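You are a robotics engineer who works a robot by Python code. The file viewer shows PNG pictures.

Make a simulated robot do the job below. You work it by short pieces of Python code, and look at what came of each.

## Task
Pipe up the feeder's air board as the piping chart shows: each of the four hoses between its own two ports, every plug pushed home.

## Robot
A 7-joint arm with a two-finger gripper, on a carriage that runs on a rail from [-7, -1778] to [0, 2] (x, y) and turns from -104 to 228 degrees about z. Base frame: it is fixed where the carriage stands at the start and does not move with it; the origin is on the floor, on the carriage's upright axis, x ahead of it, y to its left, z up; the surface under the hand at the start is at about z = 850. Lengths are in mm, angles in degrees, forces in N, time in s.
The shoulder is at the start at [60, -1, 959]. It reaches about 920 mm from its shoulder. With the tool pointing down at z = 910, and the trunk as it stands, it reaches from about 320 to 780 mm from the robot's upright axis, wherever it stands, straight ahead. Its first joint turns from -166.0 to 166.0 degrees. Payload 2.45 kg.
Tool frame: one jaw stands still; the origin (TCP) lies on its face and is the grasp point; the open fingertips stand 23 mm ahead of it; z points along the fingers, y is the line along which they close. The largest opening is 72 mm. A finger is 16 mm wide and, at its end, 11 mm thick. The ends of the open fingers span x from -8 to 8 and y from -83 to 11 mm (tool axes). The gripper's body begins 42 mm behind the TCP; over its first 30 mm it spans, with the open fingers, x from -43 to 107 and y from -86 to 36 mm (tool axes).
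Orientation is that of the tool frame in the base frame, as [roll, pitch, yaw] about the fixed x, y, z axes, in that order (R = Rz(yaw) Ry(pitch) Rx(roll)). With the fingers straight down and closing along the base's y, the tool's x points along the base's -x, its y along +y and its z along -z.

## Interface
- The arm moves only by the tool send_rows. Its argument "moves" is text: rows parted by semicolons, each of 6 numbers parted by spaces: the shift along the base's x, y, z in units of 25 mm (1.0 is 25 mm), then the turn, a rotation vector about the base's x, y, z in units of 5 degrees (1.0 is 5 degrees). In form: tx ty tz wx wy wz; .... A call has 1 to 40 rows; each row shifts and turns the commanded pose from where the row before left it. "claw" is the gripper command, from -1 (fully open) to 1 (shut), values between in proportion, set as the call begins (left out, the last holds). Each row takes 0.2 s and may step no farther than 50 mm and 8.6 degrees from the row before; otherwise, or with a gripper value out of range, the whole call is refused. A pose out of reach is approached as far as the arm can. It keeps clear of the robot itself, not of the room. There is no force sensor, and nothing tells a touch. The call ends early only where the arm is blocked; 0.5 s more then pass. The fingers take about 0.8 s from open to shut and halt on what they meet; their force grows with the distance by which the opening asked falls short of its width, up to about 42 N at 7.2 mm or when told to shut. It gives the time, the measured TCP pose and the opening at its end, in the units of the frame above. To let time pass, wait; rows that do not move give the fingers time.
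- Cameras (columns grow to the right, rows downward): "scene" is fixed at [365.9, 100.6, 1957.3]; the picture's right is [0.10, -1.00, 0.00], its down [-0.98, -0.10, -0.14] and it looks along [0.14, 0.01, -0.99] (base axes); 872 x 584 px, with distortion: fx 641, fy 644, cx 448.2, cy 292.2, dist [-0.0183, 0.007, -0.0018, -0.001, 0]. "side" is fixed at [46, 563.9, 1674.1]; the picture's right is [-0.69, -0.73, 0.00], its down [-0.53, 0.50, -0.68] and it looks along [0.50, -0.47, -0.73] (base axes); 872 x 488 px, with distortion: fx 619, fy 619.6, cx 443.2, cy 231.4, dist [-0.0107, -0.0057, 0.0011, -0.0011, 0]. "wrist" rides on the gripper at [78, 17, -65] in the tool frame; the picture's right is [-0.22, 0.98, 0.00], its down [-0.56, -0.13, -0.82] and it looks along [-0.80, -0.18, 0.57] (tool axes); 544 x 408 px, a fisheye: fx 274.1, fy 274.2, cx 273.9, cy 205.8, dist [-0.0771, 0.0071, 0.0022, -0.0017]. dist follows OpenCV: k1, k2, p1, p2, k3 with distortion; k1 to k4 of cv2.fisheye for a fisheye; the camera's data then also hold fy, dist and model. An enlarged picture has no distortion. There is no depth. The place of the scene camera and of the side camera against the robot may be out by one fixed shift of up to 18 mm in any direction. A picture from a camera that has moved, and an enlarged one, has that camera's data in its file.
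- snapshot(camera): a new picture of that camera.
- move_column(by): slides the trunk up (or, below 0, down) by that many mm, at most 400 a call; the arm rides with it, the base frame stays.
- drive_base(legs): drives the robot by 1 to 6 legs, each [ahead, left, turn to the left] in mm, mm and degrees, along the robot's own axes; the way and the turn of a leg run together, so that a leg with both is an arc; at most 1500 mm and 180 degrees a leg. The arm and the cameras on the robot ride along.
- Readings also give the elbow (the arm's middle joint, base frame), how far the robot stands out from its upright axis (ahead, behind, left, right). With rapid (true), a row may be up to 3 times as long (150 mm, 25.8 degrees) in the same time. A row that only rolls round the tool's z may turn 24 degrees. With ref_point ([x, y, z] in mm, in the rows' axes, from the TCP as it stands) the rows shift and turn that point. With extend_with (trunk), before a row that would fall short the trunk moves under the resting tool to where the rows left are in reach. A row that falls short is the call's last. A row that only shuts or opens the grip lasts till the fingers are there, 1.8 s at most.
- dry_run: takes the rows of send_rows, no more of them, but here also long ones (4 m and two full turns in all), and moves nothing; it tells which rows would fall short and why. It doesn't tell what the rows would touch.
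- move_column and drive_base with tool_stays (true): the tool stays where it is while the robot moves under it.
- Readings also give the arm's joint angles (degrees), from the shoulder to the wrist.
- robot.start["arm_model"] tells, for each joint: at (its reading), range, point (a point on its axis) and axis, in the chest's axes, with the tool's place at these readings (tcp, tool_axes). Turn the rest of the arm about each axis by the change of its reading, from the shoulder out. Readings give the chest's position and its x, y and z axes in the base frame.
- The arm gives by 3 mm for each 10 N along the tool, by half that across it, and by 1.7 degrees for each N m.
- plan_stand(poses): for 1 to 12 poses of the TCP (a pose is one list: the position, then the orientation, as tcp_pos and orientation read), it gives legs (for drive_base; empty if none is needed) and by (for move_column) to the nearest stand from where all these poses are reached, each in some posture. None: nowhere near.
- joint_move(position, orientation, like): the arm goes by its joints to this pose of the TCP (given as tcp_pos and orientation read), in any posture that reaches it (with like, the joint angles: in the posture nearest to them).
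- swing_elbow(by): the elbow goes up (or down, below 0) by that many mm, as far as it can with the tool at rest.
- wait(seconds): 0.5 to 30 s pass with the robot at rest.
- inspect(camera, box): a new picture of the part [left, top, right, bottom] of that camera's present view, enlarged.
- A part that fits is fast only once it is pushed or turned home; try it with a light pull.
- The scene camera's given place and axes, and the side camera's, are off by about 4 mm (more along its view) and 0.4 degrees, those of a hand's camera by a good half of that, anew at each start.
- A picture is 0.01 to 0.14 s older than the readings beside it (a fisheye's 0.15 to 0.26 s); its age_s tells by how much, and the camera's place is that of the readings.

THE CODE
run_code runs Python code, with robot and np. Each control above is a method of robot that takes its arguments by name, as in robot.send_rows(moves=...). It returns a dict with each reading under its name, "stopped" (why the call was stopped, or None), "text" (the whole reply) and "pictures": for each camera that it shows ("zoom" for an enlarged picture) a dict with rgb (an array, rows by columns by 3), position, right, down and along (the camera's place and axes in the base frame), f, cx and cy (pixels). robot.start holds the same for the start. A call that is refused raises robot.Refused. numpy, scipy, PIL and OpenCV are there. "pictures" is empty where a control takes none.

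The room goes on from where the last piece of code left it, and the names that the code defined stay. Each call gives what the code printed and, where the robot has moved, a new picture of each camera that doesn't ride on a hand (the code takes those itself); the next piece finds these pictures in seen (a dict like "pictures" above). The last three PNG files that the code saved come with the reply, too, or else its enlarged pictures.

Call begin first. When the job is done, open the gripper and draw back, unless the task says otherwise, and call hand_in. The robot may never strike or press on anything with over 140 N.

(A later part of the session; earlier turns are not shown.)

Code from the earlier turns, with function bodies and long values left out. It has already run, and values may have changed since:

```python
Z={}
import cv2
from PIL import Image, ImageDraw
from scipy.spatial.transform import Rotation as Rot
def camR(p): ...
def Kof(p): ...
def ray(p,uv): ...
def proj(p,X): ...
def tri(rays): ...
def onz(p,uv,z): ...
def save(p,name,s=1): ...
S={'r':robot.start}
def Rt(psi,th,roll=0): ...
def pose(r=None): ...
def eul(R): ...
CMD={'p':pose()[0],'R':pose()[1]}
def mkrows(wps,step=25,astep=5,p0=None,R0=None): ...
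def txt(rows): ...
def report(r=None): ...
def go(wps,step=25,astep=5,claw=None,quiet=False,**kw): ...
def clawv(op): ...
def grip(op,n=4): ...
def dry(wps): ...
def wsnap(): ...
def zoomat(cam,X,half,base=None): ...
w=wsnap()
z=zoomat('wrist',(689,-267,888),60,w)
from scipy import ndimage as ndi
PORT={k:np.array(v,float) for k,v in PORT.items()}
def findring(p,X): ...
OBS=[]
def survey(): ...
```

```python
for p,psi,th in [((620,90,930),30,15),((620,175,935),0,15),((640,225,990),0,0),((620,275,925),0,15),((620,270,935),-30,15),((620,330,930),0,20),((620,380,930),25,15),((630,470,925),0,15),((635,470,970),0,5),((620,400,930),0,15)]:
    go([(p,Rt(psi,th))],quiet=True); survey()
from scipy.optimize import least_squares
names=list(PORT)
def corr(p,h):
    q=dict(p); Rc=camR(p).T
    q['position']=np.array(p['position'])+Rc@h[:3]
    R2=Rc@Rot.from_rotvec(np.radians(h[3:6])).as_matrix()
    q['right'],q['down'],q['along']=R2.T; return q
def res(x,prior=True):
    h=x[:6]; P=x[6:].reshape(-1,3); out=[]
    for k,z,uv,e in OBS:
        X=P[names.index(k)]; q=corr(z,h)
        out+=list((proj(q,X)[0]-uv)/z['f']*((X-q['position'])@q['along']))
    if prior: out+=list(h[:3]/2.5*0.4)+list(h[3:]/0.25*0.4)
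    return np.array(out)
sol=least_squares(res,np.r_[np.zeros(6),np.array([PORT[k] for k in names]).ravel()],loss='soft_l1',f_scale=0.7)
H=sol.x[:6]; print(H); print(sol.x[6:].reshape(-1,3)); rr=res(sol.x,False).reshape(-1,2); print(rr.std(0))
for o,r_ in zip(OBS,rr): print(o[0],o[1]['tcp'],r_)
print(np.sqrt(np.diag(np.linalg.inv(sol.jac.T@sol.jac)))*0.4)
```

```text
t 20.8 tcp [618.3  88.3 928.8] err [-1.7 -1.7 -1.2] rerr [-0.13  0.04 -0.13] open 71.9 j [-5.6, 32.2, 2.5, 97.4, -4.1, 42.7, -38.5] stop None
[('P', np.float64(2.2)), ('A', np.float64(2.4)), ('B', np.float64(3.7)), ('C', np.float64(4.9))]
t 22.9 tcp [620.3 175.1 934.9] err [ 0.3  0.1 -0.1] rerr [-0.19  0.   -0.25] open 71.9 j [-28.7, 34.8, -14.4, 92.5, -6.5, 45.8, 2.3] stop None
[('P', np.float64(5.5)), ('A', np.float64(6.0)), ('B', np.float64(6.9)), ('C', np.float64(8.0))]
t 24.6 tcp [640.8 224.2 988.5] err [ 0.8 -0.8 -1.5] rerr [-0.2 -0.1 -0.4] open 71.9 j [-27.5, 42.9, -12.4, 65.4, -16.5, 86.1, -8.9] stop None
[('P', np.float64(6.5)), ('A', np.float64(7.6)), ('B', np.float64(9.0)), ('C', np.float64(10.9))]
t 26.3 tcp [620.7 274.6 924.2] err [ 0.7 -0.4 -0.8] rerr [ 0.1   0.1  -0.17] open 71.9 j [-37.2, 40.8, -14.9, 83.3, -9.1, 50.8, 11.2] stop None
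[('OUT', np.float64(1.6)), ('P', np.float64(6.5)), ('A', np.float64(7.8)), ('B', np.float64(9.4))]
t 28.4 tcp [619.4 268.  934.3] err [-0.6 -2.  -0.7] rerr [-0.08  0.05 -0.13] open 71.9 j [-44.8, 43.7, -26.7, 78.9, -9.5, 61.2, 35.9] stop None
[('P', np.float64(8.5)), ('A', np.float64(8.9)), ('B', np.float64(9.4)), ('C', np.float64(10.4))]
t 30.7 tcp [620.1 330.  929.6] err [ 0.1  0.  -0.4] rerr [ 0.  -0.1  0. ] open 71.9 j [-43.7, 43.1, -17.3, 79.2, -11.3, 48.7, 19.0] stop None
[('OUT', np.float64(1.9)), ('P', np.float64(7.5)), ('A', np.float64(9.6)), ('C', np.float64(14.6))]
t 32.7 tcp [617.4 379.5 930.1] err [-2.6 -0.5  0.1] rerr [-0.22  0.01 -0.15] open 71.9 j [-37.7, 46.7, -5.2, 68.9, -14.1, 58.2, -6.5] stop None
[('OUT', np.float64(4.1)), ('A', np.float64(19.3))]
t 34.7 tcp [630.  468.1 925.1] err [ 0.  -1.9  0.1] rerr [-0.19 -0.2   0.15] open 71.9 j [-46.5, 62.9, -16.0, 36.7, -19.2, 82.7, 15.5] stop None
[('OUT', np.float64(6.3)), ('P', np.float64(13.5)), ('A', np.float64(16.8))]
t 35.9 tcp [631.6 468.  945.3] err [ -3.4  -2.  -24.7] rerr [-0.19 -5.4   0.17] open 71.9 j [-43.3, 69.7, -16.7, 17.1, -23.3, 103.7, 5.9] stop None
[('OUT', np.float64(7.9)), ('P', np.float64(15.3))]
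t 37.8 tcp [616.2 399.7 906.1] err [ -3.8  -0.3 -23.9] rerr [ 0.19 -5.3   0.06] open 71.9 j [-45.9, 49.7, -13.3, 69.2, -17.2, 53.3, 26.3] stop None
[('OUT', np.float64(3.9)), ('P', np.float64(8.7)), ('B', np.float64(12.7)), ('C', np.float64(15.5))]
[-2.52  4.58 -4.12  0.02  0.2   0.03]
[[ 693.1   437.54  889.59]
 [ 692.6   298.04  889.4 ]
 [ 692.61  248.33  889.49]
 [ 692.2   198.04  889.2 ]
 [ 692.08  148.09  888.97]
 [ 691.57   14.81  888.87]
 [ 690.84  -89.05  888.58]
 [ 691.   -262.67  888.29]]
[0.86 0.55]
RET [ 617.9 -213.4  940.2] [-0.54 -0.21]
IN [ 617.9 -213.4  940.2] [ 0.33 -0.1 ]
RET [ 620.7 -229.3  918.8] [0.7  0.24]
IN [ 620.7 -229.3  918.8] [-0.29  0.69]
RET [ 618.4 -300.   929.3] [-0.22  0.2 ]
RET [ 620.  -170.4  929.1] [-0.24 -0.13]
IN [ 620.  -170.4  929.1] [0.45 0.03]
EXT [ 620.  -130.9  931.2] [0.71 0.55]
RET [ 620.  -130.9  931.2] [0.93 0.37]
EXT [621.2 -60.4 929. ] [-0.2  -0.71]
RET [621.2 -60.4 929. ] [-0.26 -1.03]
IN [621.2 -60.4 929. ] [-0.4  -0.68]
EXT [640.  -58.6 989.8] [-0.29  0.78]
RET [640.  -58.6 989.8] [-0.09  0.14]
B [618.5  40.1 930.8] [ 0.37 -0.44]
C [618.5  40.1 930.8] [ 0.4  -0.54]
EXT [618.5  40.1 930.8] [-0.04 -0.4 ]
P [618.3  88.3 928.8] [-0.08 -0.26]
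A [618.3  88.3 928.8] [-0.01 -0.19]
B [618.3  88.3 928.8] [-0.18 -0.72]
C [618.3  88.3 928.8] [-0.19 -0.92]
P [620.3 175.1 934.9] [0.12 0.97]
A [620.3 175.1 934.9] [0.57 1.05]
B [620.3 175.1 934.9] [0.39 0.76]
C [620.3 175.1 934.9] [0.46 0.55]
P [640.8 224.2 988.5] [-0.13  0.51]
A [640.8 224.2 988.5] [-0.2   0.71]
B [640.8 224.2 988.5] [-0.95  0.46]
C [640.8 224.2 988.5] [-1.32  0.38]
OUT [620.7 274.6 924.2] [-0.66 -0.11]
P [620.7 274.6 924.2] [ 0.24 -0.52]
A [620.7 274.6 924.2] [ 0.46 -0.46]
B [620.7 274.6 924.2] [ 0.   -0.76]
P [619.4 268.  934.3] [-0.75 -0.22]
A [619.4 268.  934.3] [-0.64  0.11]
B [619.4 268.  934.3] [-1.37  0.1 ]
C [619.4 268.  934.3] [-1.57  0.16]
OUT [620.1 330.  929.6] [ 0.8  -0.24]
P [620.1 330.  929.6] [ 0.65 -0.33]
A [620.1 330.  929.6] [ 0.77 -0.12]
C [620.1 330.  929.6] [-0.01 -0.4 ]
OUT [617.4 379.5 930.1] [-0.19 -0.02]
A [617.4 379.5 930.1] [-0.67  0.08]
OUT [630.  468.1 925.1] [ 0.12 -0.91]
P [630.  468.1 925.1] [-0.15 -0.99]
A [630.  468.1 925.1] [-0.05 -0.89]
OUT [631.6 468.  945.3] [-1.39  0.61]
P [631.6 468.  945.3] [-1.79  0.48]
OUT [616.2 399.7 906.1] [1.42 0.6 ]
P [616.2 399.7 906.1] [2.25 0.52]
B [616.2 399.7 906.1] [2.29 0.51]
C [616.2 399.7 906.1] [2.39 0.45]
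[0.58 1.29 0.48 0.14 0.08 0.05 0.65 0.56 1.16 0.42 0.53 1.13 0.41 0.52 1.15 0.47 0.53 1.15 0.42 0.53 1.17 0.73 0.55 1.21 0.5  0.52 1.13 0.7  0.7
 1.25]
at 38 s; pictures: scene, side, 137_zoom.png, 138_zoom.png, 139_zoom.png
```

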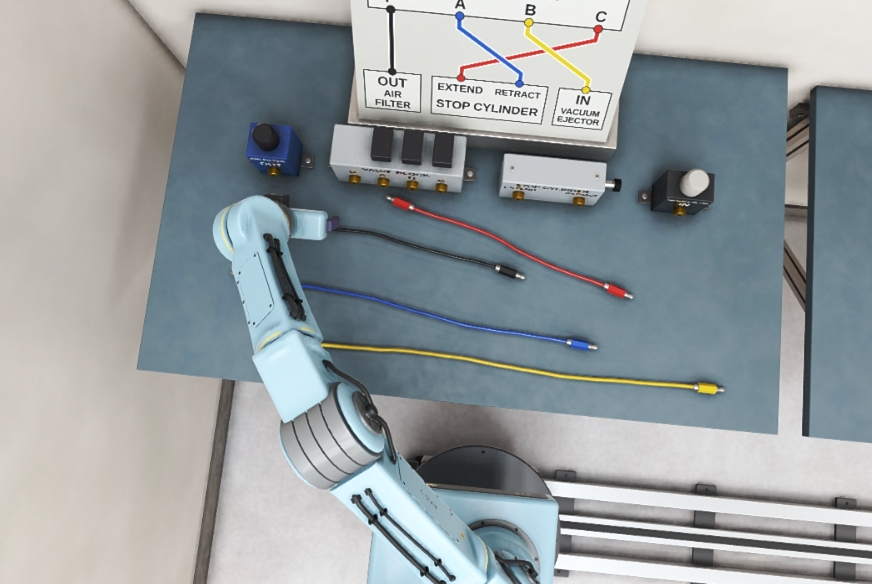

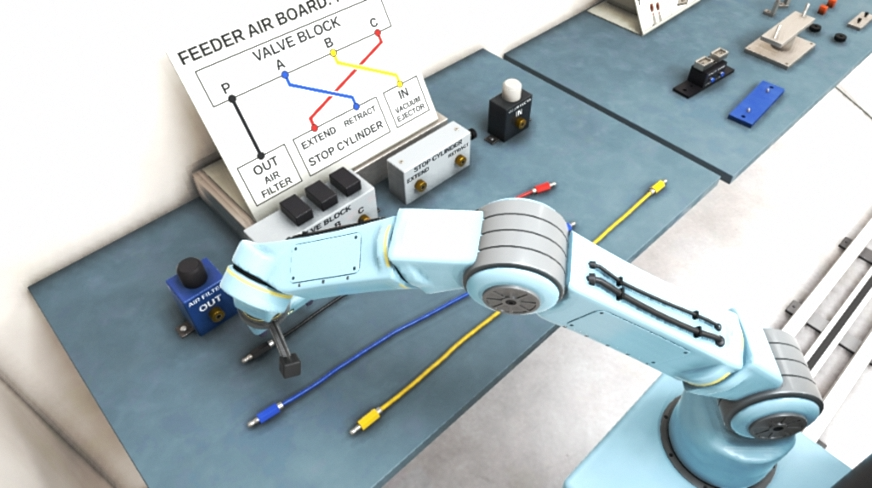

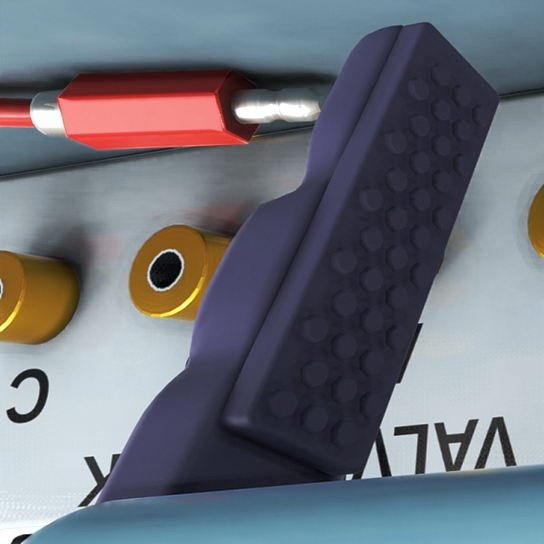

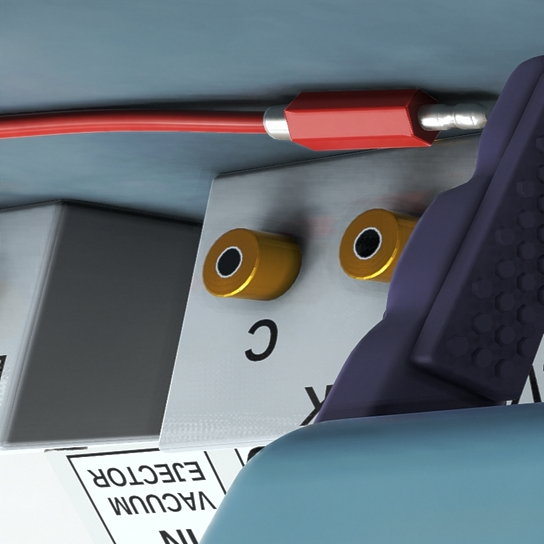

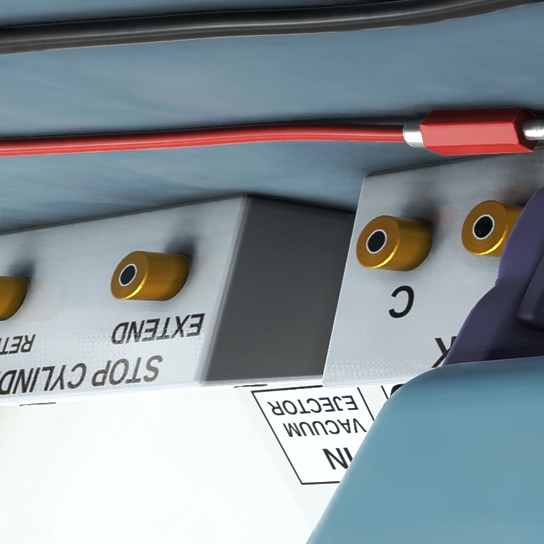

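```python
print(S['r']['text'])
def sync(): CMD['p'],CMD['R']=pose()
def go(wps,step=25,astep=5,claw=None,quiet=False,tol=6,**kw):
    rows,p,R=mkrows(wps,step,astep)
    for i in range(0,len(rows),40):
        a=dict(moves=txt(rows[i:i+40]),**kw)
        if claw is not None: a['claw']=claw
        r=robot.send_rows(**a); S['r']=r
        if r['stopped'] or 'short' in r['text']:
            print('STOPPED',r['text']); sync(); raise RuntimeError('stopped')
    CMD['p'],CMD['R']=p,R
    if not quiet: report()
    if np.linalg.norm(pose()[0]-p)>tol:
        print('OFF',r['text']); raise RuntimeError('off')
sync()
go([((580,350,980),Rt(0,15))])
print(S['r']['text'])
w=wsnap()
z1=robot.inspect(camera='wrist',box=[240,110,350,280])['pictures']['zoom']; z1['tcp'],z1['R']=pose()
z2=robot.inspect(camera='wrist',box=[70,140,200,290])['pictures']['zoom']; z2['tcp'],z2['R']=pose()
def drawtool(z,h,name,s=2,op=72):
    im=Image.fromarray(z['rgb']).resize((z['rgb'].shape[1]*s,z['rgb'].shape[0]*s),Image.LANCZOS); d=ImageDraw.Draw(im)
    for hh,col in ((np.zeros(6),'red'),(h,'lime')):
        q=corr(z,hh)
        for y in (0,-op):
            P=np.array([[8,y,-20],[8,y,23],[-8,y,23],[-8,y,-20]])@z['R'].T+z['tcp']
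            d.line([tuple(u) for u in (proj(q,P)+.5)*s],fill=col)
    im.save(name)
drawtool(z1,H,'a.png'); drawtool(z2,H,'b.png')
```

```text
clock: 37.8
tcp_pos: [616.2, 399.7, 906.1]
orientation: [179.8, 20.3, 180.0]
opening: 71.9
joint angles: [-45.9, 49.7, -13.3, 69.2, -17.2, 53.3, 26.3]
elbow: [301.7, 231.8, 1196.1]
trunk travel left (down, up): [-442.0, 148.0]
robot x, y, heading: [0.1, 0.9, 0.1]
stands out: [641.0, 228.0, 463.0, 1988.0]
chest position: [-0.1, -0.9, 959.9]
chest axes: [[1.0, 0.0, -0.0001], [0.0, 1.0, 0.0], [0.0001, 0.0, 1.0]]
t 39.1 tcp [581.5 350.1 977.6] err [ 1.5  0.1 -2.4] rerr [-0.29 -0.1   0.02] open 71.9 j [-43.6, 38.6, -12.0, 76.8, -18.3, 61.8, 19.0] stop None
clock: 39.1
tcp_pos: [581.5, 350.1, 977.6]
orientation: [-179.7, 15.1, -179.9]
opening: 71.9
joint angles: [-43.6, 38.6, -12.0, 76.8, -18.3, 61.8, 19.0]
elbow: [267.8, 188.8, 1254.4]
joints allow a turn about the tool's z of: [250.0, -210.0]
trunk travel left (down, up): [-442.0, 148.0]
robot x, y, heading: [0.1, 0.9, 0.1]
stands out: [611.0, 228.0, 413.0, 1988.0]
chest position: [0.0, -0.8, 959.9]
chest axes: [[1.0, 0.0, -0.0002], [0.0, 1.0, -0.0001], [0.0002, 0.0001, 1.0]]
at 39 s; pictures: scene, side, a.png, b.png
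```

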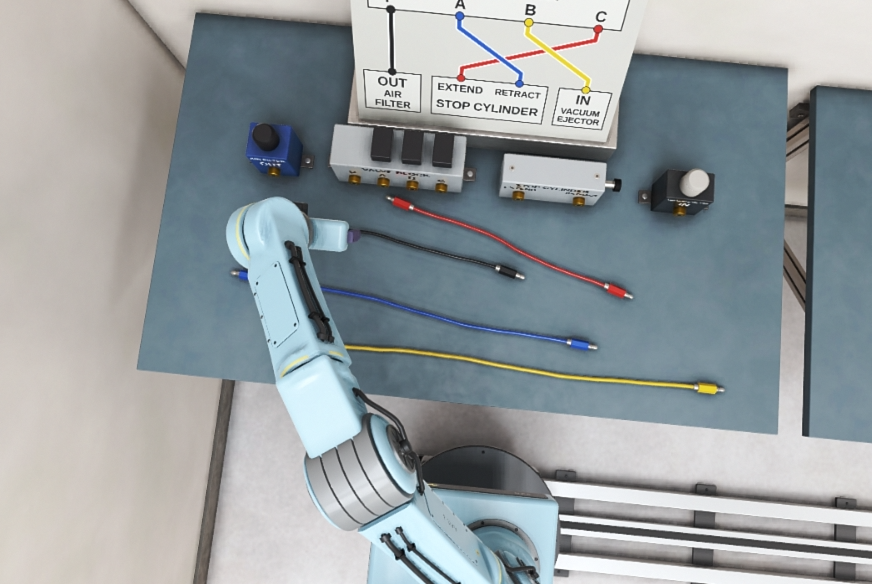

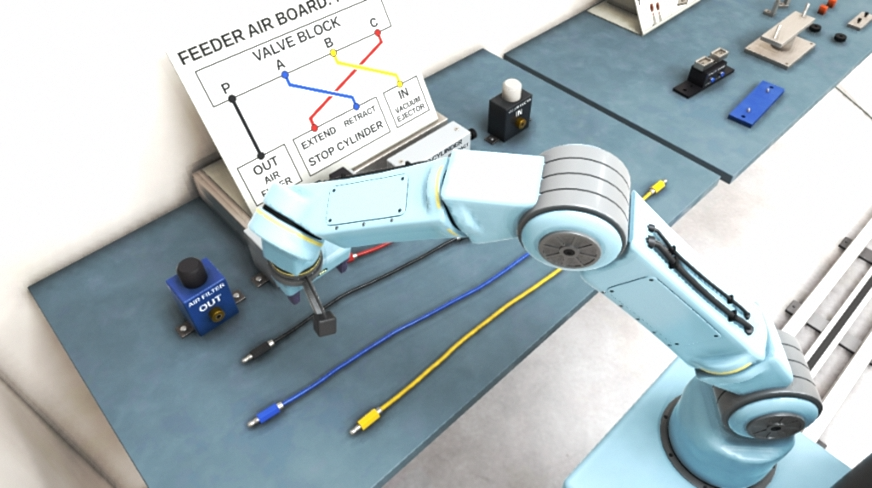

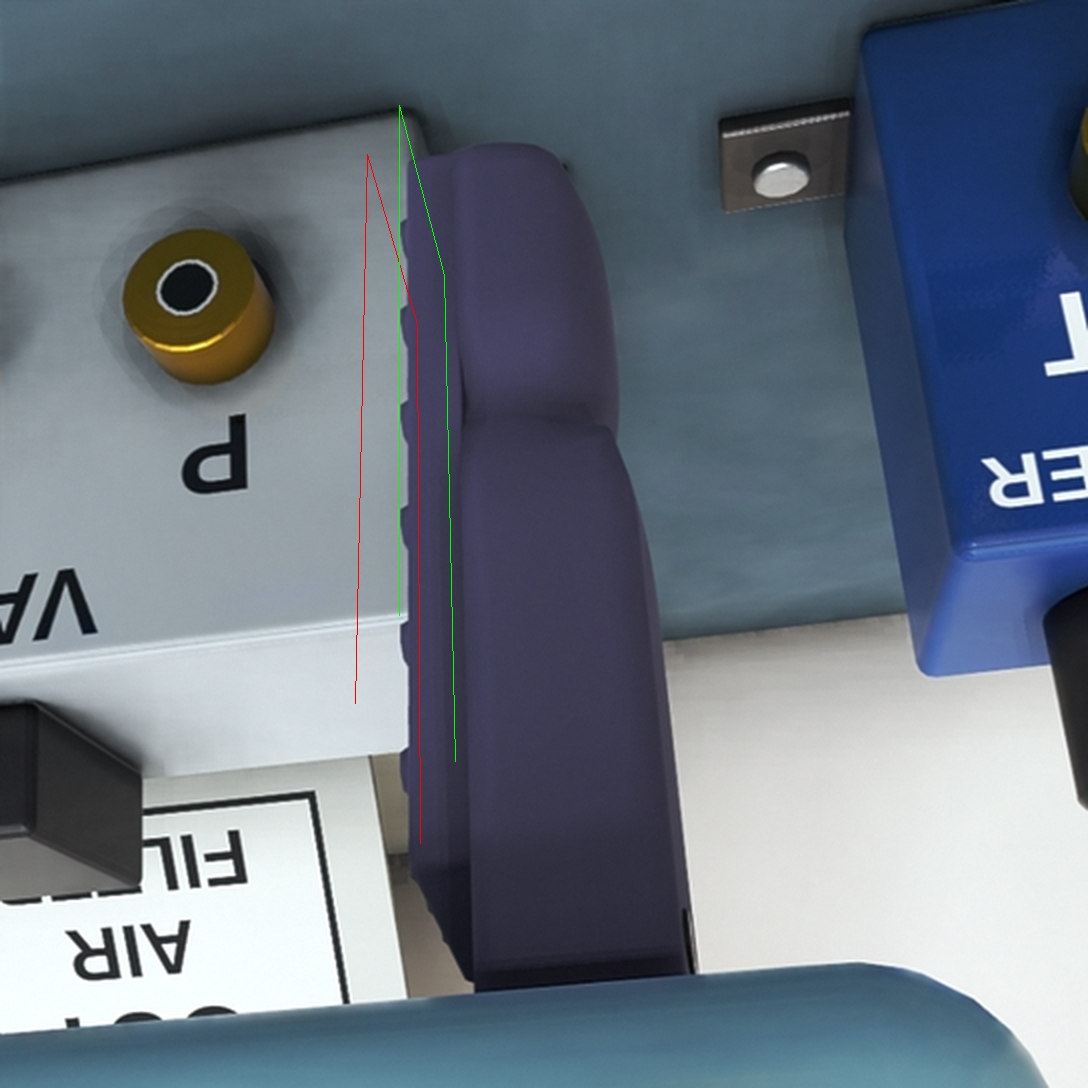

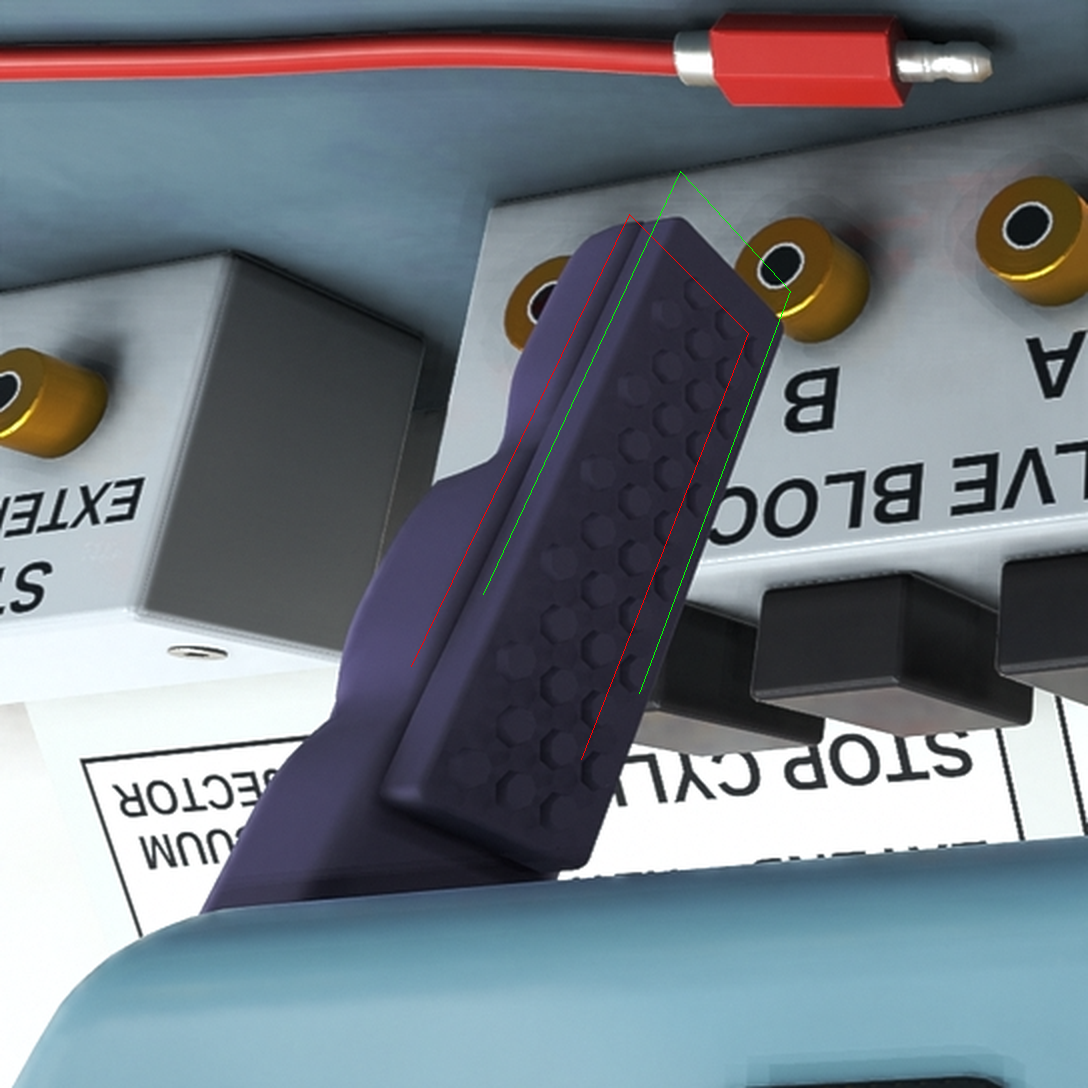

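```python
FING=[(z1,(8,0,23),np.array([404,156])/2-.5),(z2,(8,-71.9,23),np.array([686,212])/2-.5),(z2,(-8,-71.9,23),np.array([790,320])/2-.5)]
keys=sorted({tuple(o[1]['tcp']) for o in OBS}); vi=[keys.index(tuple(o[1]['tcp'])) for o in OBS]
def res2(x,full=False):
    h=x[:6]; P=x[6:30].reshape(-1,3); E=x[30:].reshape(-1,6); out=[]
    for (k,z,uv,e),i in zip(OBS,vi):
        X=P[names.index(k)]; q=corr(z,h)
        X=z['tcp']+Rot.from_rotvec(np.radians(E[i,3:])).apply(X-z['tcp'])+E[i,:3]
        out+=list((proj(q,X)[0]-uv)/z['f']*((X-q['position'])@q['along'])/0.15)
    f=[]
    for z,P_,uv in FING:
        X=z['R']@np.array(P_)+z['tcp']; q=corr(z,h); f+=list((proj(q,X)[0]-uv)/z['f']*((X-q['position'])@q['along'])/0.4)
    if full: return np.array(out)*.15,np.array(f)*.4,E
    return np.r_[out,f,h[:3]/2.5,h[3:]/0.25,(E[:,:3]/0.5).ravel(),(E[:,3:]/0.1).ravel()]
s2=least_squares(res2,np.r_[sol.x,np.zeros(6*len(keys))])
H=s2.x[:6]; print(H); print(s2.x[6:30].reshape(-1,3)); a,b,E=res2(s2.x,True); print(a.std(),b,E.std(0)); print(np.sqrt(np.diag(np.linalg.inv(s2.jac.T@s2.jac)))[:12])
for k,X in zip(names,s2.x[6:30].reshape(-1,3)): PORT[k]=X
drawtool(z1,H,'a.png'); drawtool(z2,H,'b.png')
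print([ (o[0], round(max(o[3][1])/o[1]['f']*((PORT[o[0]]-o[1]['position'])@o[1]['along']),1)) for o in OBS[:12]])
```

```text
[-2.59  0.86 -3.68 -0.17  0.1   0.09]
[[ 692.88  437.5   886.26]
 [ 692.17  297.73  886.18]
 [ 692.02  247.89  886.11]
 [ 691.87  197.98  886.04]
 [ 691.84  148.02  885.86]
 [ 690.84   14.87  885.81]
 [ 690.46  -89.14  885.54]
 [ 689.82 -262.73  885.27]]
0.035951277246602624 [-0.09 -0.28 -0.39 -0.29  0.21  0.5 ] [0.49 0.5  0.48 0.03 0.03 0.06]
[0.34 0.35 0.51 0.12 0.09 0.05 0.68 0.41 0.52 0.49 0.42 0.44]
[('RET', np.float64(11.3)), ('IN', np.float64(9.6)), ('RET', np.float64(12.1)), ('IN', np.float64(9.5)), ('RET', np.float64(9.9)), ('RET', np.float64(13.3)), ('IN', np.float64(9.5)), ('EXT', np.float64(11.4)), ('RET', np.float64(9.9)), ('EXT', np.float64(10.3)), ('RET', np.float64(9.5)), ('IN', np.float64(10.2))]
at 39 s; pictures: a.png, b.png
```

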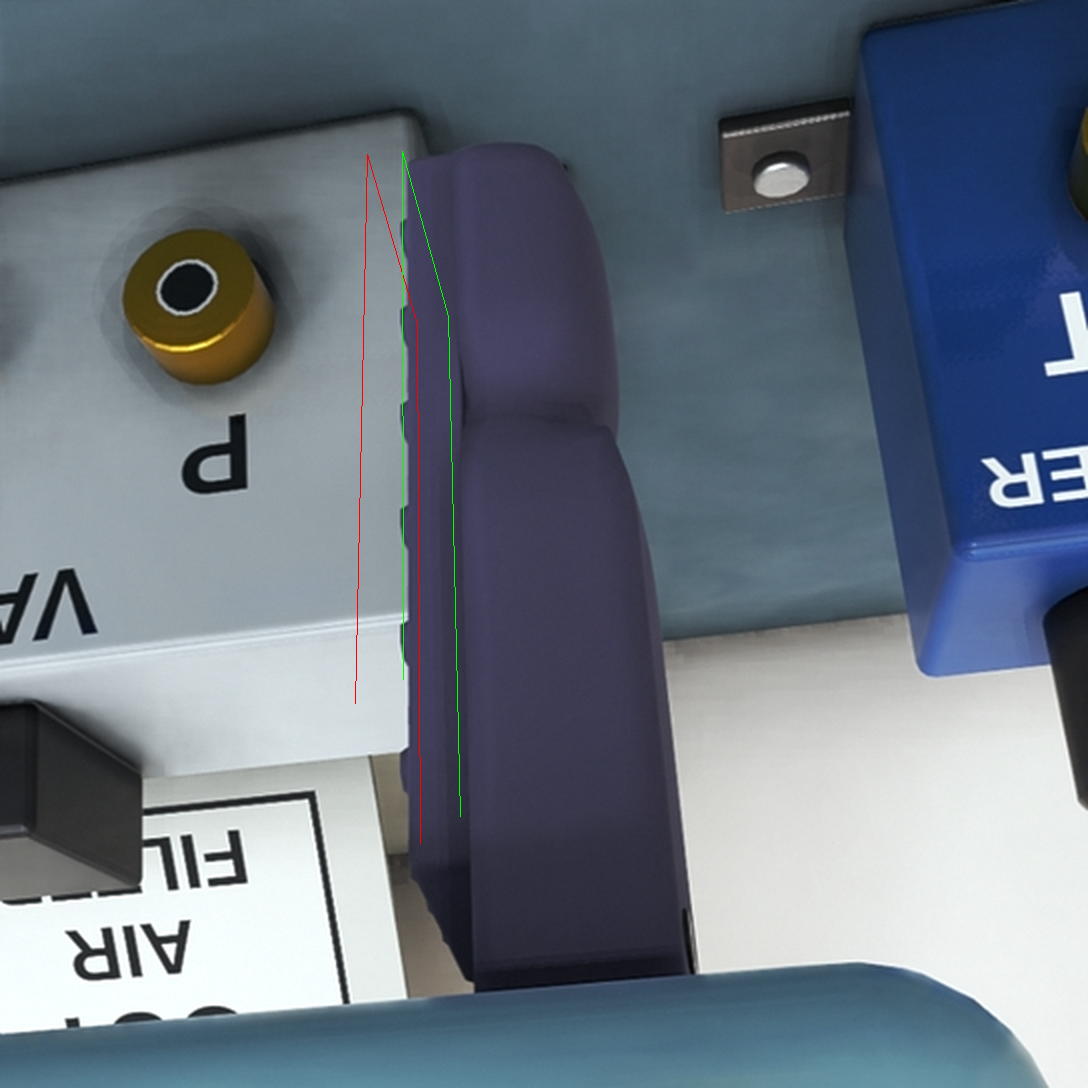

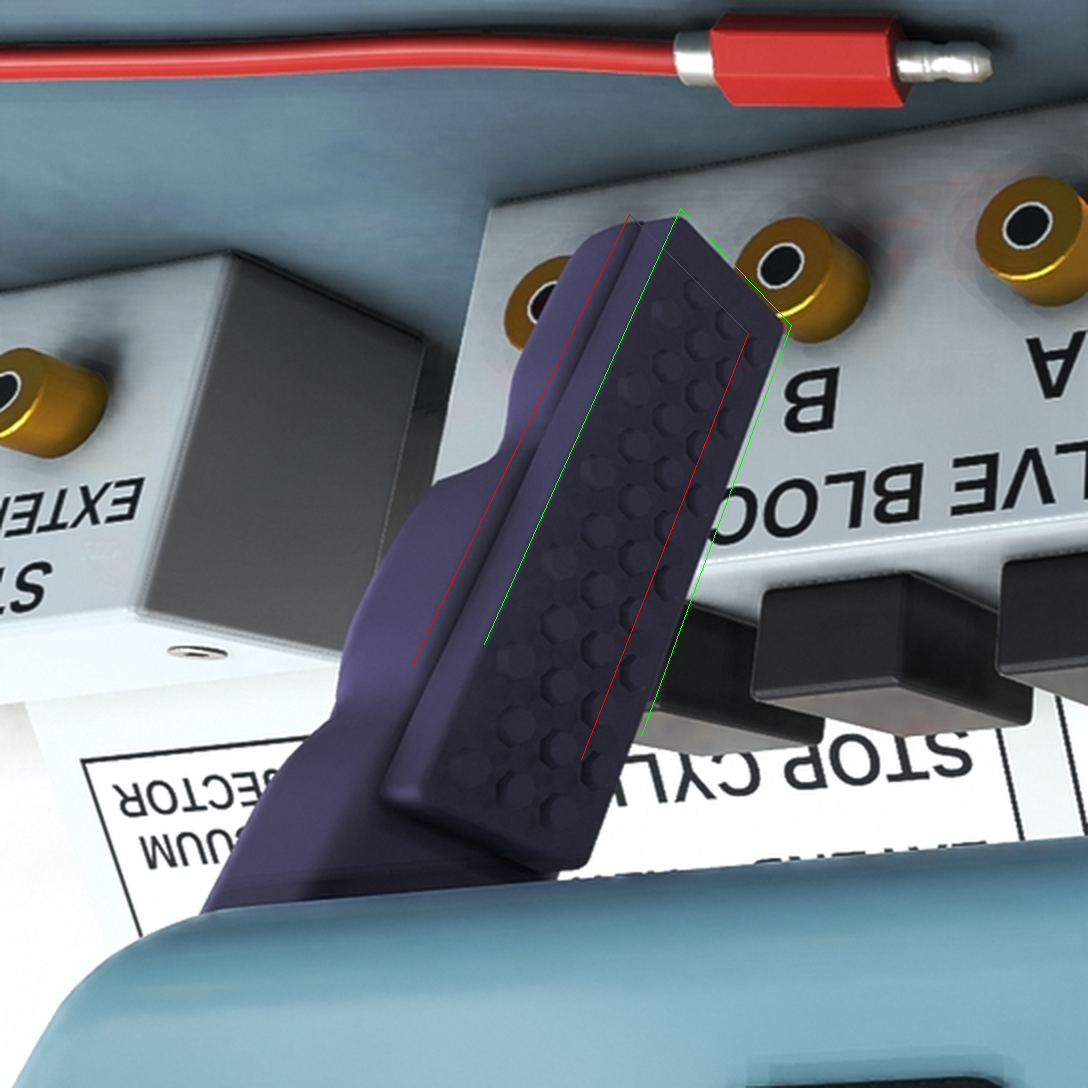

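```python
import time; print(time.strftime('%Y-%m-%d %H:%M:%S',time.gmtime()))
def wz(X,half=45):
    w=corr(wsnap(),H); z=zoomat('wrist',X,half,w); return corr(z,H)
X0=onz(Z['s1'],(176,381),860)+[2,4,-3]; print(X0)
go([((610,460,925),Rt(0,5))]); S['r']=robot.wait(seconds=0.5); v1=wz(X0,60); save(v1,'a.png',2)
go([((640,440,960),Rt(40,5)),((610,430,960),Rt(85,5))]); S['r']=robot.wait(seconds=0.5); v2=wz(X0,45); save(v2,'b.png',2)
```

```text
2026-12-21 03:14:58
[619.02 421.91 857.  ]
t 40.8 tcp [611.9 457.8 924.5] err [ 1.9 -2.2 -0.5] rerr [-0.4   0.1  -0.23] open 71.9 j [-43.2, 63.6, -9.8, 33.7, -23.3, 95.5, 9.5] stop None
STOPPED clock: 43.1
tcp_pos: [638.6, 440.2, 957.5]
orientation: [-179.8, 4.9, -142.7]
opening: 71.9
joint angles: [-37.8, 70.8, -4.6, 11.8, -32.8, 113.1, -37.6]
elbow: [376.8, 242.0, 1060.0]
out of reach, approached as far as the arm can: row 8 (row 8: the arm is stretched; short by 5.0 mm and 2.0 degrees)
joints allow a turn about the tool's z of: [210.0, -140.0]
trunk travel left (down, up): [-442.0, 148.0]
robot x, y, heading: [0.1, 0.9, 0.1]
stands out: [701.0, 228.0, 491.0, 1988.0]
chest position: [1.2, -0.6, 960.9]
chest axes: [[1.0, 0.0, 0.0001], [0.0, 1.0, 0.0], [-0.0001, 0.0, 1.0]]
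Traceback (most recent call last):
  File "code11", line 7, in <module>
    go([((640,440,960),Rt(40,5)),((610,430,960),Rt(85,5))]); S['r']=robot.wait(seconds=0.5); v2=wz(X0,45); save(v2,'b.png',2)
    ~~^^^^^^^^^^^^^^^^^^^^^^^^^^^^^^^^^^^^^^^^^^^^^^^^^^^^^
  File "code9", line 11, in go
    print('STOPPED',r['text']); sync(); raise RuntimeError('stopped')
                                        ^^^^^^^^^^^^^^^^^^^^^^^^^^^^^
RuntimeError: stopped
at 43 s; pictures: scene, side, a.png
```

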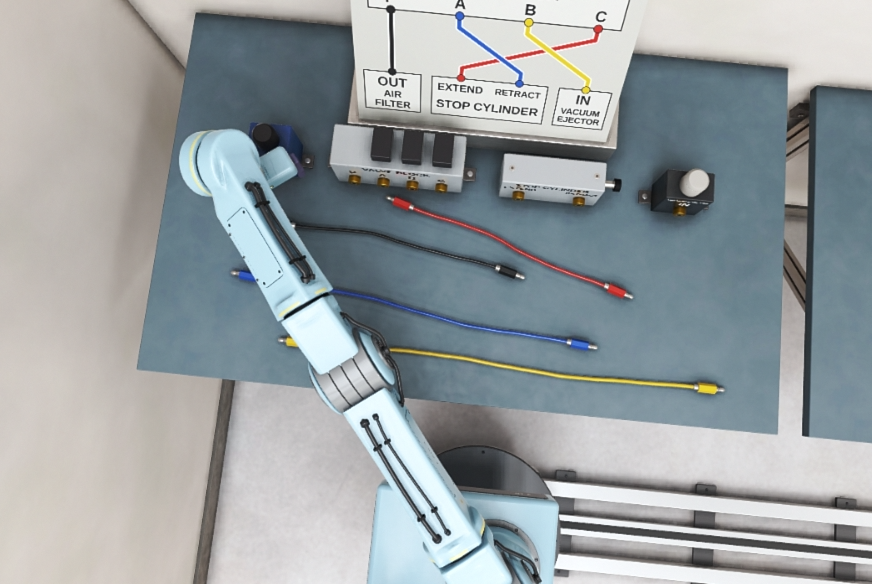

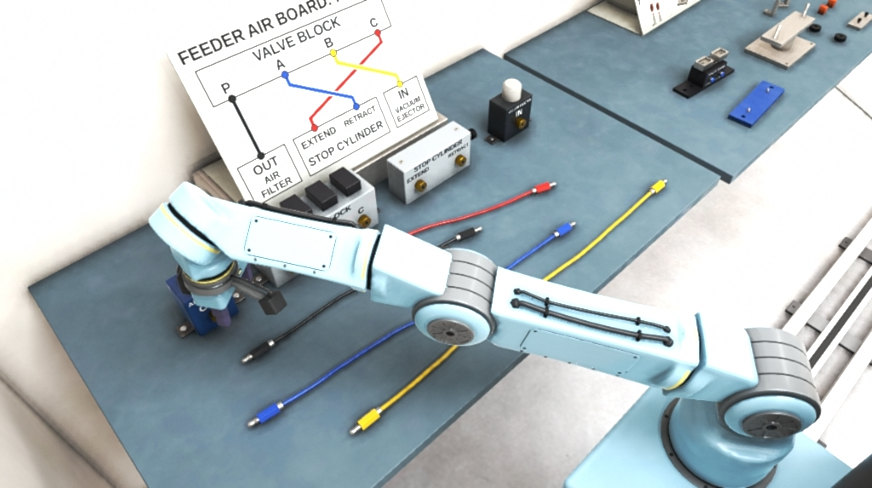

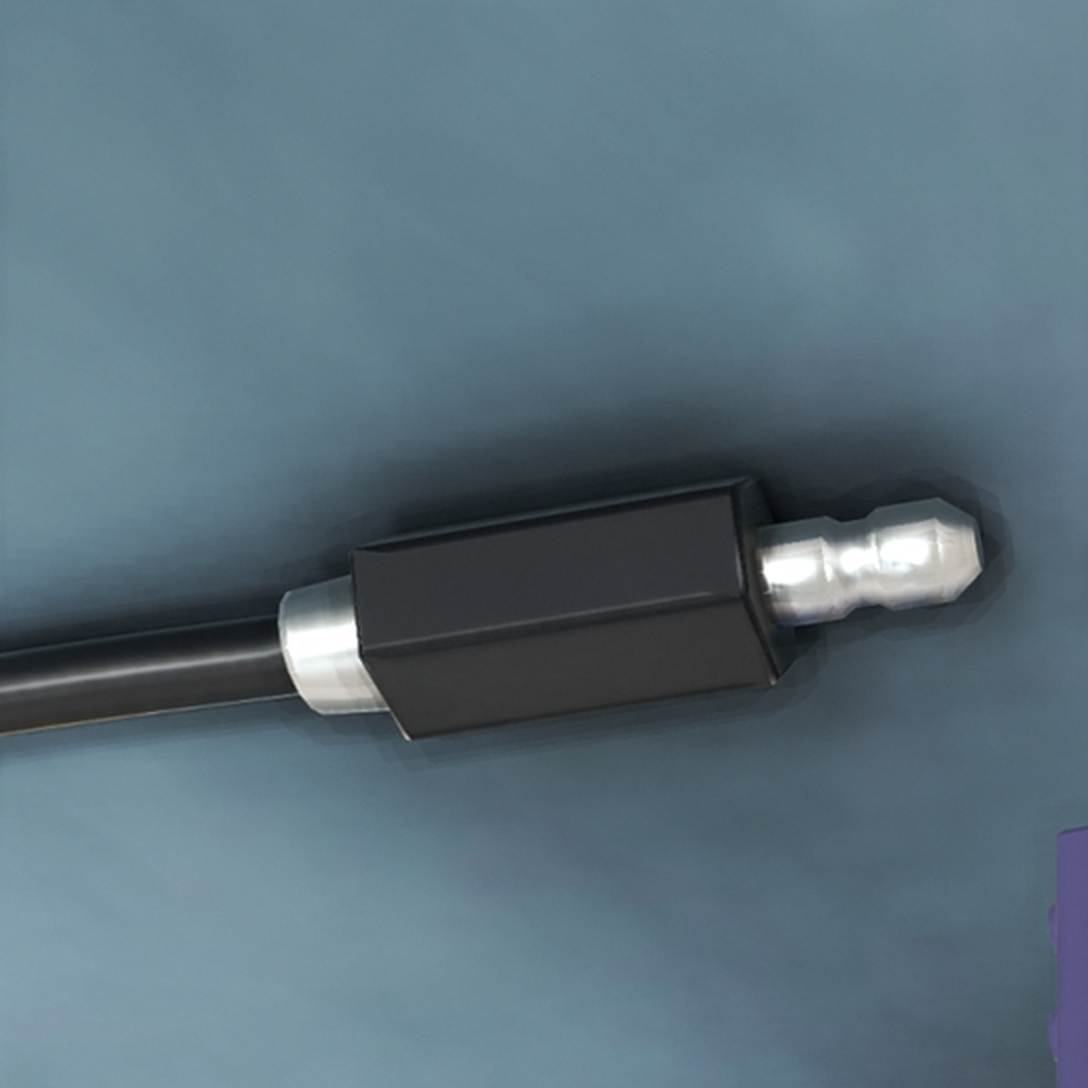

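```python
go([((600,410,960),Rt(45,12)),((590,400,925),Rt(85,15))]); S['r']=robot.wait(seconds=0.5); v2=wz(X0,45); save(v2,'b.png',2)
go([((635,400,925),Rt(85,15,-15))]); S['r']=robot.wait(seconds=0.5); v3=wz(X0,45); save(v3,'c.png',2)
print(Rt(85,15,-15))
```

```text
t 46.3 tcp [588.2 400.9 925.2] err [-1.8  0.9  0.2] rerr [0.12 0.28 0.28] open 71.9 j [-24.3, 48.5, 19.2, 68.2, -21.0, 64.5, -64.9] stop None
t 47.9 tcp [624.6 401.8 921.1] err [-10.4   1.8  -3.9] rerr [-0.03  1.75 -0.52] open 65.9 j [-27.5, 48.5, 14.0, 68.7, -24.6, 51.8, -58.3] stop None
OFF clock: 47.9
tcp_pos: [624.6, 401.8, 921.1]
orientation: [-166.3, 14.4, -92.0]
opening: 65.9
joint angles: [-27.5, 48.5, 14.0, 68.7, -24.6, 51.8, -58.3]
elbow: [346.7, 159.9, 1196.9]
joints allow a turn about the tool's z of: [290.0, -130.0]
trunk travel left (down, up): [-442.0, 148.0]
robot x, y, heading: [0.1, 0.7, 0.1]
stands out: [705.0, 228.0, 434.0, 1988.0]
chest position: [-1.1, -0.5, 957.6]
chest axes: [[1.0, 0.0005, 0.0011], [-0.0005, 1.0, 0.0002], [-0.0011, -0.0002, 1.0]]
Traceback (most recent call last):
  File "code12", line 3, in <module>
    go([((635,400,925),Rt(85,15,-15))]); S['r']=robot.wait(seconds=0.5); v3=wz(X0,45); save(v3,'c.png',2)
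    ~~^^^^^^^^^^^^^^^^^^^^^^^^^^^^^^^^^
  File "code9", line 15, in go
    print('OFF',r['text']); raise RuntimeError('off')
                            ^^^^^^^^^^^^^^^^^^^^^^^^^
RuntimeError: off
at 48 s; pictures: scene, side, b.png
```

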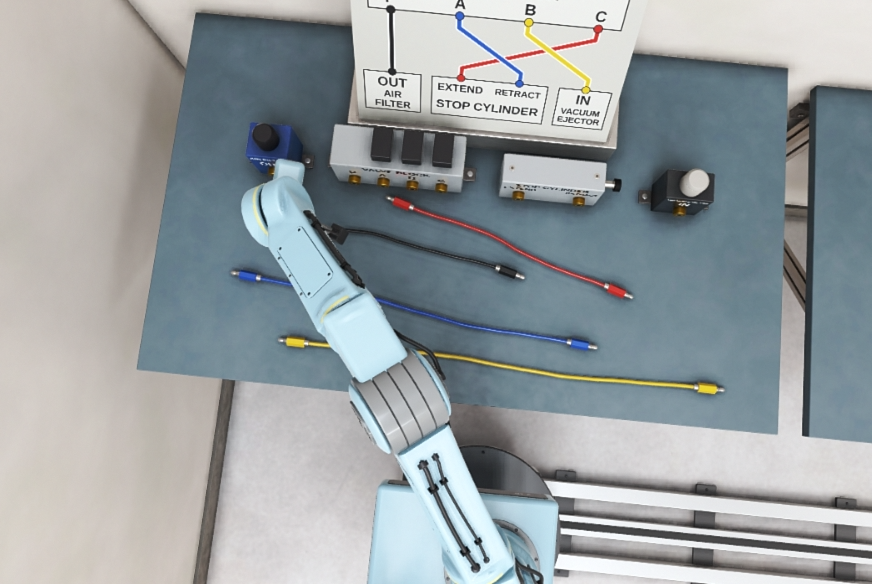

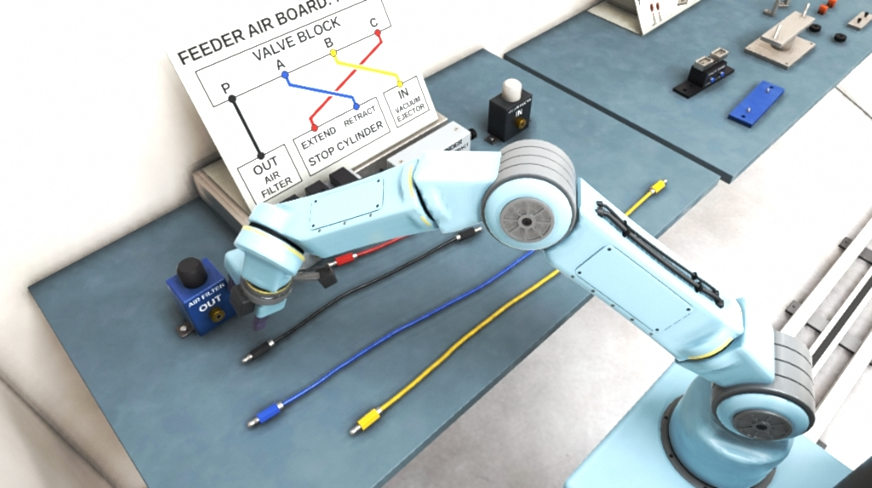

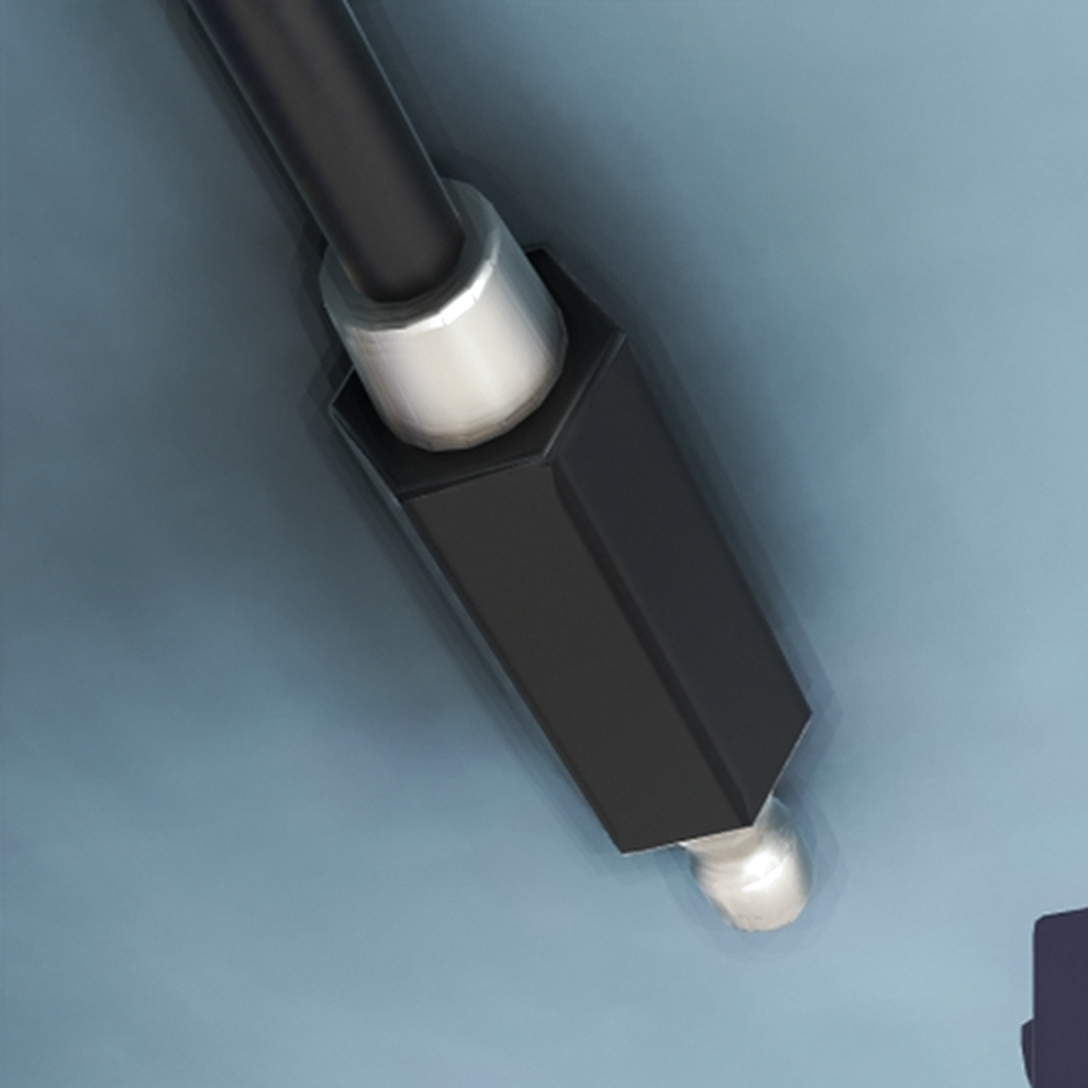

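```python
go([((590,400,930),Rt(85,15))],step=15)
grip(40)
# obstacle boxes in the base frame
BOX={'filter':([705,402,850],[765,473,936]),'knob':([712,418,936],[755,457,975]),'valve':([705,112,850],[770,333,936]),'sol':([713,128,936],[768,268,962]),
'cyl':([704,-152,850],[756,48,932]),'ej':([703,-299,850],[760,-226,932]),'ejk':([710,-282,932],[750,-243,972]),'chart':([772,-135,850],[950,320,1200]),'table':([370,-480,700],[980,680,850])}
for k,X in PORT.items(): BOX['p'+k]=(list(X-[0,11,11]),list(X+[14,11,11]))
def boxpts(lo,hi,st=4):
    g=[np.linspace(a,b,max(2,int((b-a)/st)+1)) for a,b in zip(lo,hi)]
    P=np.stack(np.meshgrid(*g,indexing='ij'),-1).reshape(-1,3)
    return P[((P==lo)|(P==hi)).any(1)]
def toolpts(op):
    return {'fs':np.r_[boxpts([-8,0,0],[8,11,23],2),boxpts([-9,0,-42],[9,15,0])],'fm':np.r_[boxpts([-8,-op-11,0],[8,-op,23],2),boxpts([-9,-op-15,-42],[9,-op,0])],
    'body':boxpts([-24,-88,-75],[24,24,-42]),'back':boxpts([-45,-40,-130],[45,40,-55]),'cam':boxpts([70,-5,-100],[107,38,-50])}
def clear(p,R,op,skip=()):
    out=[]
    for n,P in toolpts(op).items():
        W=P@R.T+p
        for b,(lo,hi) in BOX.items():
            if b in skip: continue
            d=np.maximum(np.array(lo)-W,W-np.array(hi)); sd=np.where((d<0).all(1),d.max(1),np.linalg.norm(np.maximum(d,0),axis=1))
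            out.append((round(float(sd.min()),1),n,b))
    return sorted(out)[:3]
_go=go
def go(wps,minclr=3,claw=None,**kw):
    rows,_,_=mkrows(wps,10,4); p,R=CMD['p'].copy(),CMD['R']; op=S['r']['opening']
    if claw is not None: op=max(op,(1-claw)*36)
    c0=clear(p,R,op)[0][0]; worst=(1e9,)
    for r in rows:
        p=p+r[:3]*25; R=Rot.from_rotvec(np.radians(r[3:]*5)).as_matrix()@R
        c=clear(p,R,op)[0]
        if c<worst: worst=c
    if worst[0]<min(minclr,c0-0.2): raise RuntimeError('clearance %s'%(worst,))
    return _go(wps,claw=claw,**kw)
print(clear(np.array([635,400,925.]),Rt(85,15,-15),72))
z=robot.inspect(camera='side',box=[140,160,400,350])['pictures']['zoom']; save(z,'a.png')
```

```text
t 49.2 tcp [588.2 400.  928.1] err [-1.8  0.  -1.9] rerr [-0.03 -0.29 -0.08] open 72.1 j [-24.3, 48.1, 19.1, 68.3, -21.1, 64.5, -64.6] stop None
t 50.5 tcp [588.5 400.1 928.1] err [-1.5  0.1 -1.9] rerr [ 0.03  0.29 -0.12] open 40.0 j [-24.3, 48.4, 19.1, 67.8, -21.2, 65.3, -65.0] stop None
[(-5.1, 'fm', 'filter'), (13.5, 'fm', 'knob'), (21.8, 'body', 'knob')]
at 51 s; pictures: scene, side, a.png
```

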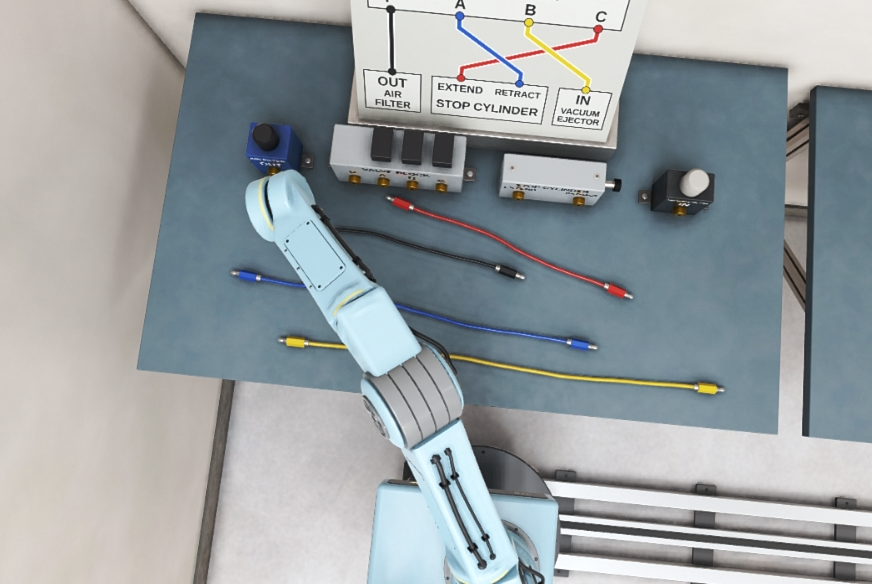

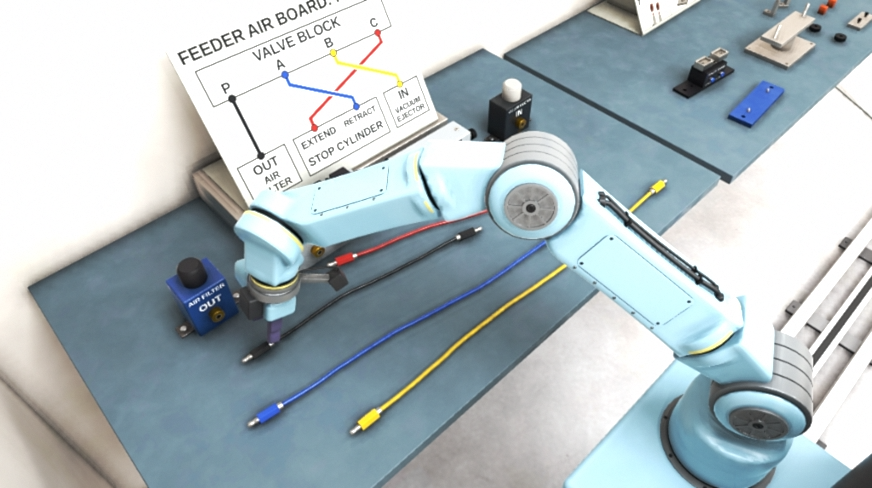

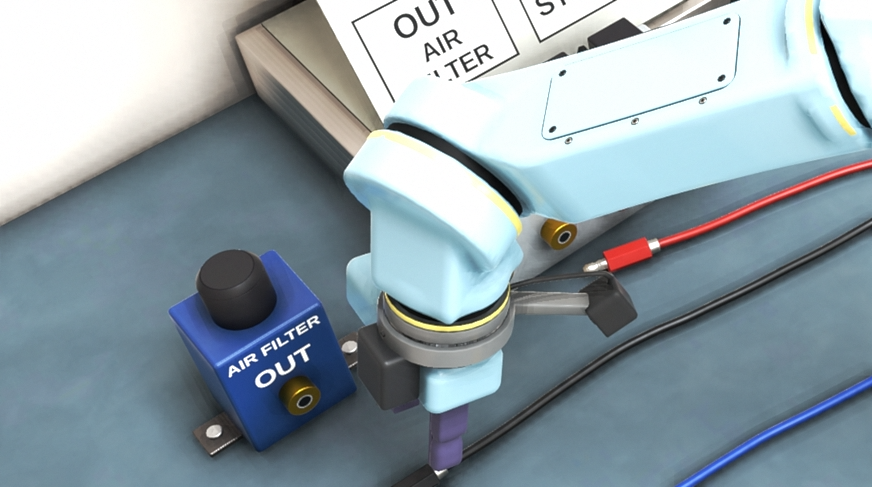

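```python
_tp=toolpts
def toolpts(op):
    d=_tp(op); d['servo']=boxpts([-44,-30,-95],[-20,25,-42]); return d
def Rp(yaw,pitch,roll): return Rot.from_euler('ZYX',[yaw,-pitch,roll],degrees=True).as_matrix()
def hexpt(q,Rr,s,k):
    a=np.radians(60*k); return np.array(q[:3])+Rp(*q[3:6])@np.array([s,Rr*np.cos(a),Rr*np.sin(a)])
# k=0 plug's left corner (+y of plug), 1,2 the top, 3 right
ob=[(v2,1,2,(400,498)),(v2,1,1,(547,461)),(v2,1,0,(624,335)),(v2,1,3,(329,405)),(v2,1,5,(541,245)),(v2,0,2,(622,854)),(v2,0,1,(752,824)),(v2,0,0,(812,713)),
(v1,1,1,(360,652)),(v1,1,2,(412,742)),(v1,0,1,(745,594)),(v1,0,2,(777,684)),(v1,1,0,(353,551)),(v1,0,0,(736,488))]
def f(x):
    o=[]
    for v,rear,k,uv in ob:
        X=hexpt(x,x[6],-x[7]*rear,k)+(x[8:11] if v is v1 else -x[8:11])
        o+=list((proj(v,X)[0]-(np.array(uv)/2-.5))/v['f']*((X-v['position'])@v['along'])/0.15)
    return np.r_[o,x[8:11]/0.35]
s=least_squares(f,[619,437,857,88,0,0,8,30,0,0,0]); print(s.x); print(s.fun*.15)
q=s.x; d=Rp(*q[3:6])[:,0]
for uv in [(983,548),(935,498),(948,603),(283,600),(315,712),(335,578)]:
    o,dd=ray(v1,np.array(uv)/2-.5); P0=q[:3]+q[8:11]
    n=np.cross(d,dd); n/=np.linalg.norm(n); t=np.linalg.lstsq(np.c_[d,-dd],o-P0,rcond=None)[0]; print(uv,t[0],(o-P0)@n)
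```

```text
[618.6  434.07 856.58  86.96  -0.39  -0.77   7.87  29.24  -0.7   -0.11  -0.25]
[-0.02  0.01  0.15 -0.08 -0.05 -0.24 -0.1   0.2   0.22 -0.02  0.05  0.01 -0.07  0.06 -0.12  0.03  0.22  0.32 -0.16 -0.16  0.05  0.05 -0.01 -0.06
  0.    0.01 -0.07 -0.1  -0.3  -0.05 -0.11]
(983, 548) 16.54875120866153 -0.22432516671336208
(935, 498) 13.592152026092295 3.636884671870185
(948, 603) 13.329948808010485 -3.587694702204359
(283, 600) -37.597941701194614 4.043705206226476
(315, 712) -37.54660630217286 -4.225176315071714
(335, 578) -33.03184073304 4.960343739648534
at 51 s; pictures: none, as the robot has not moved
```

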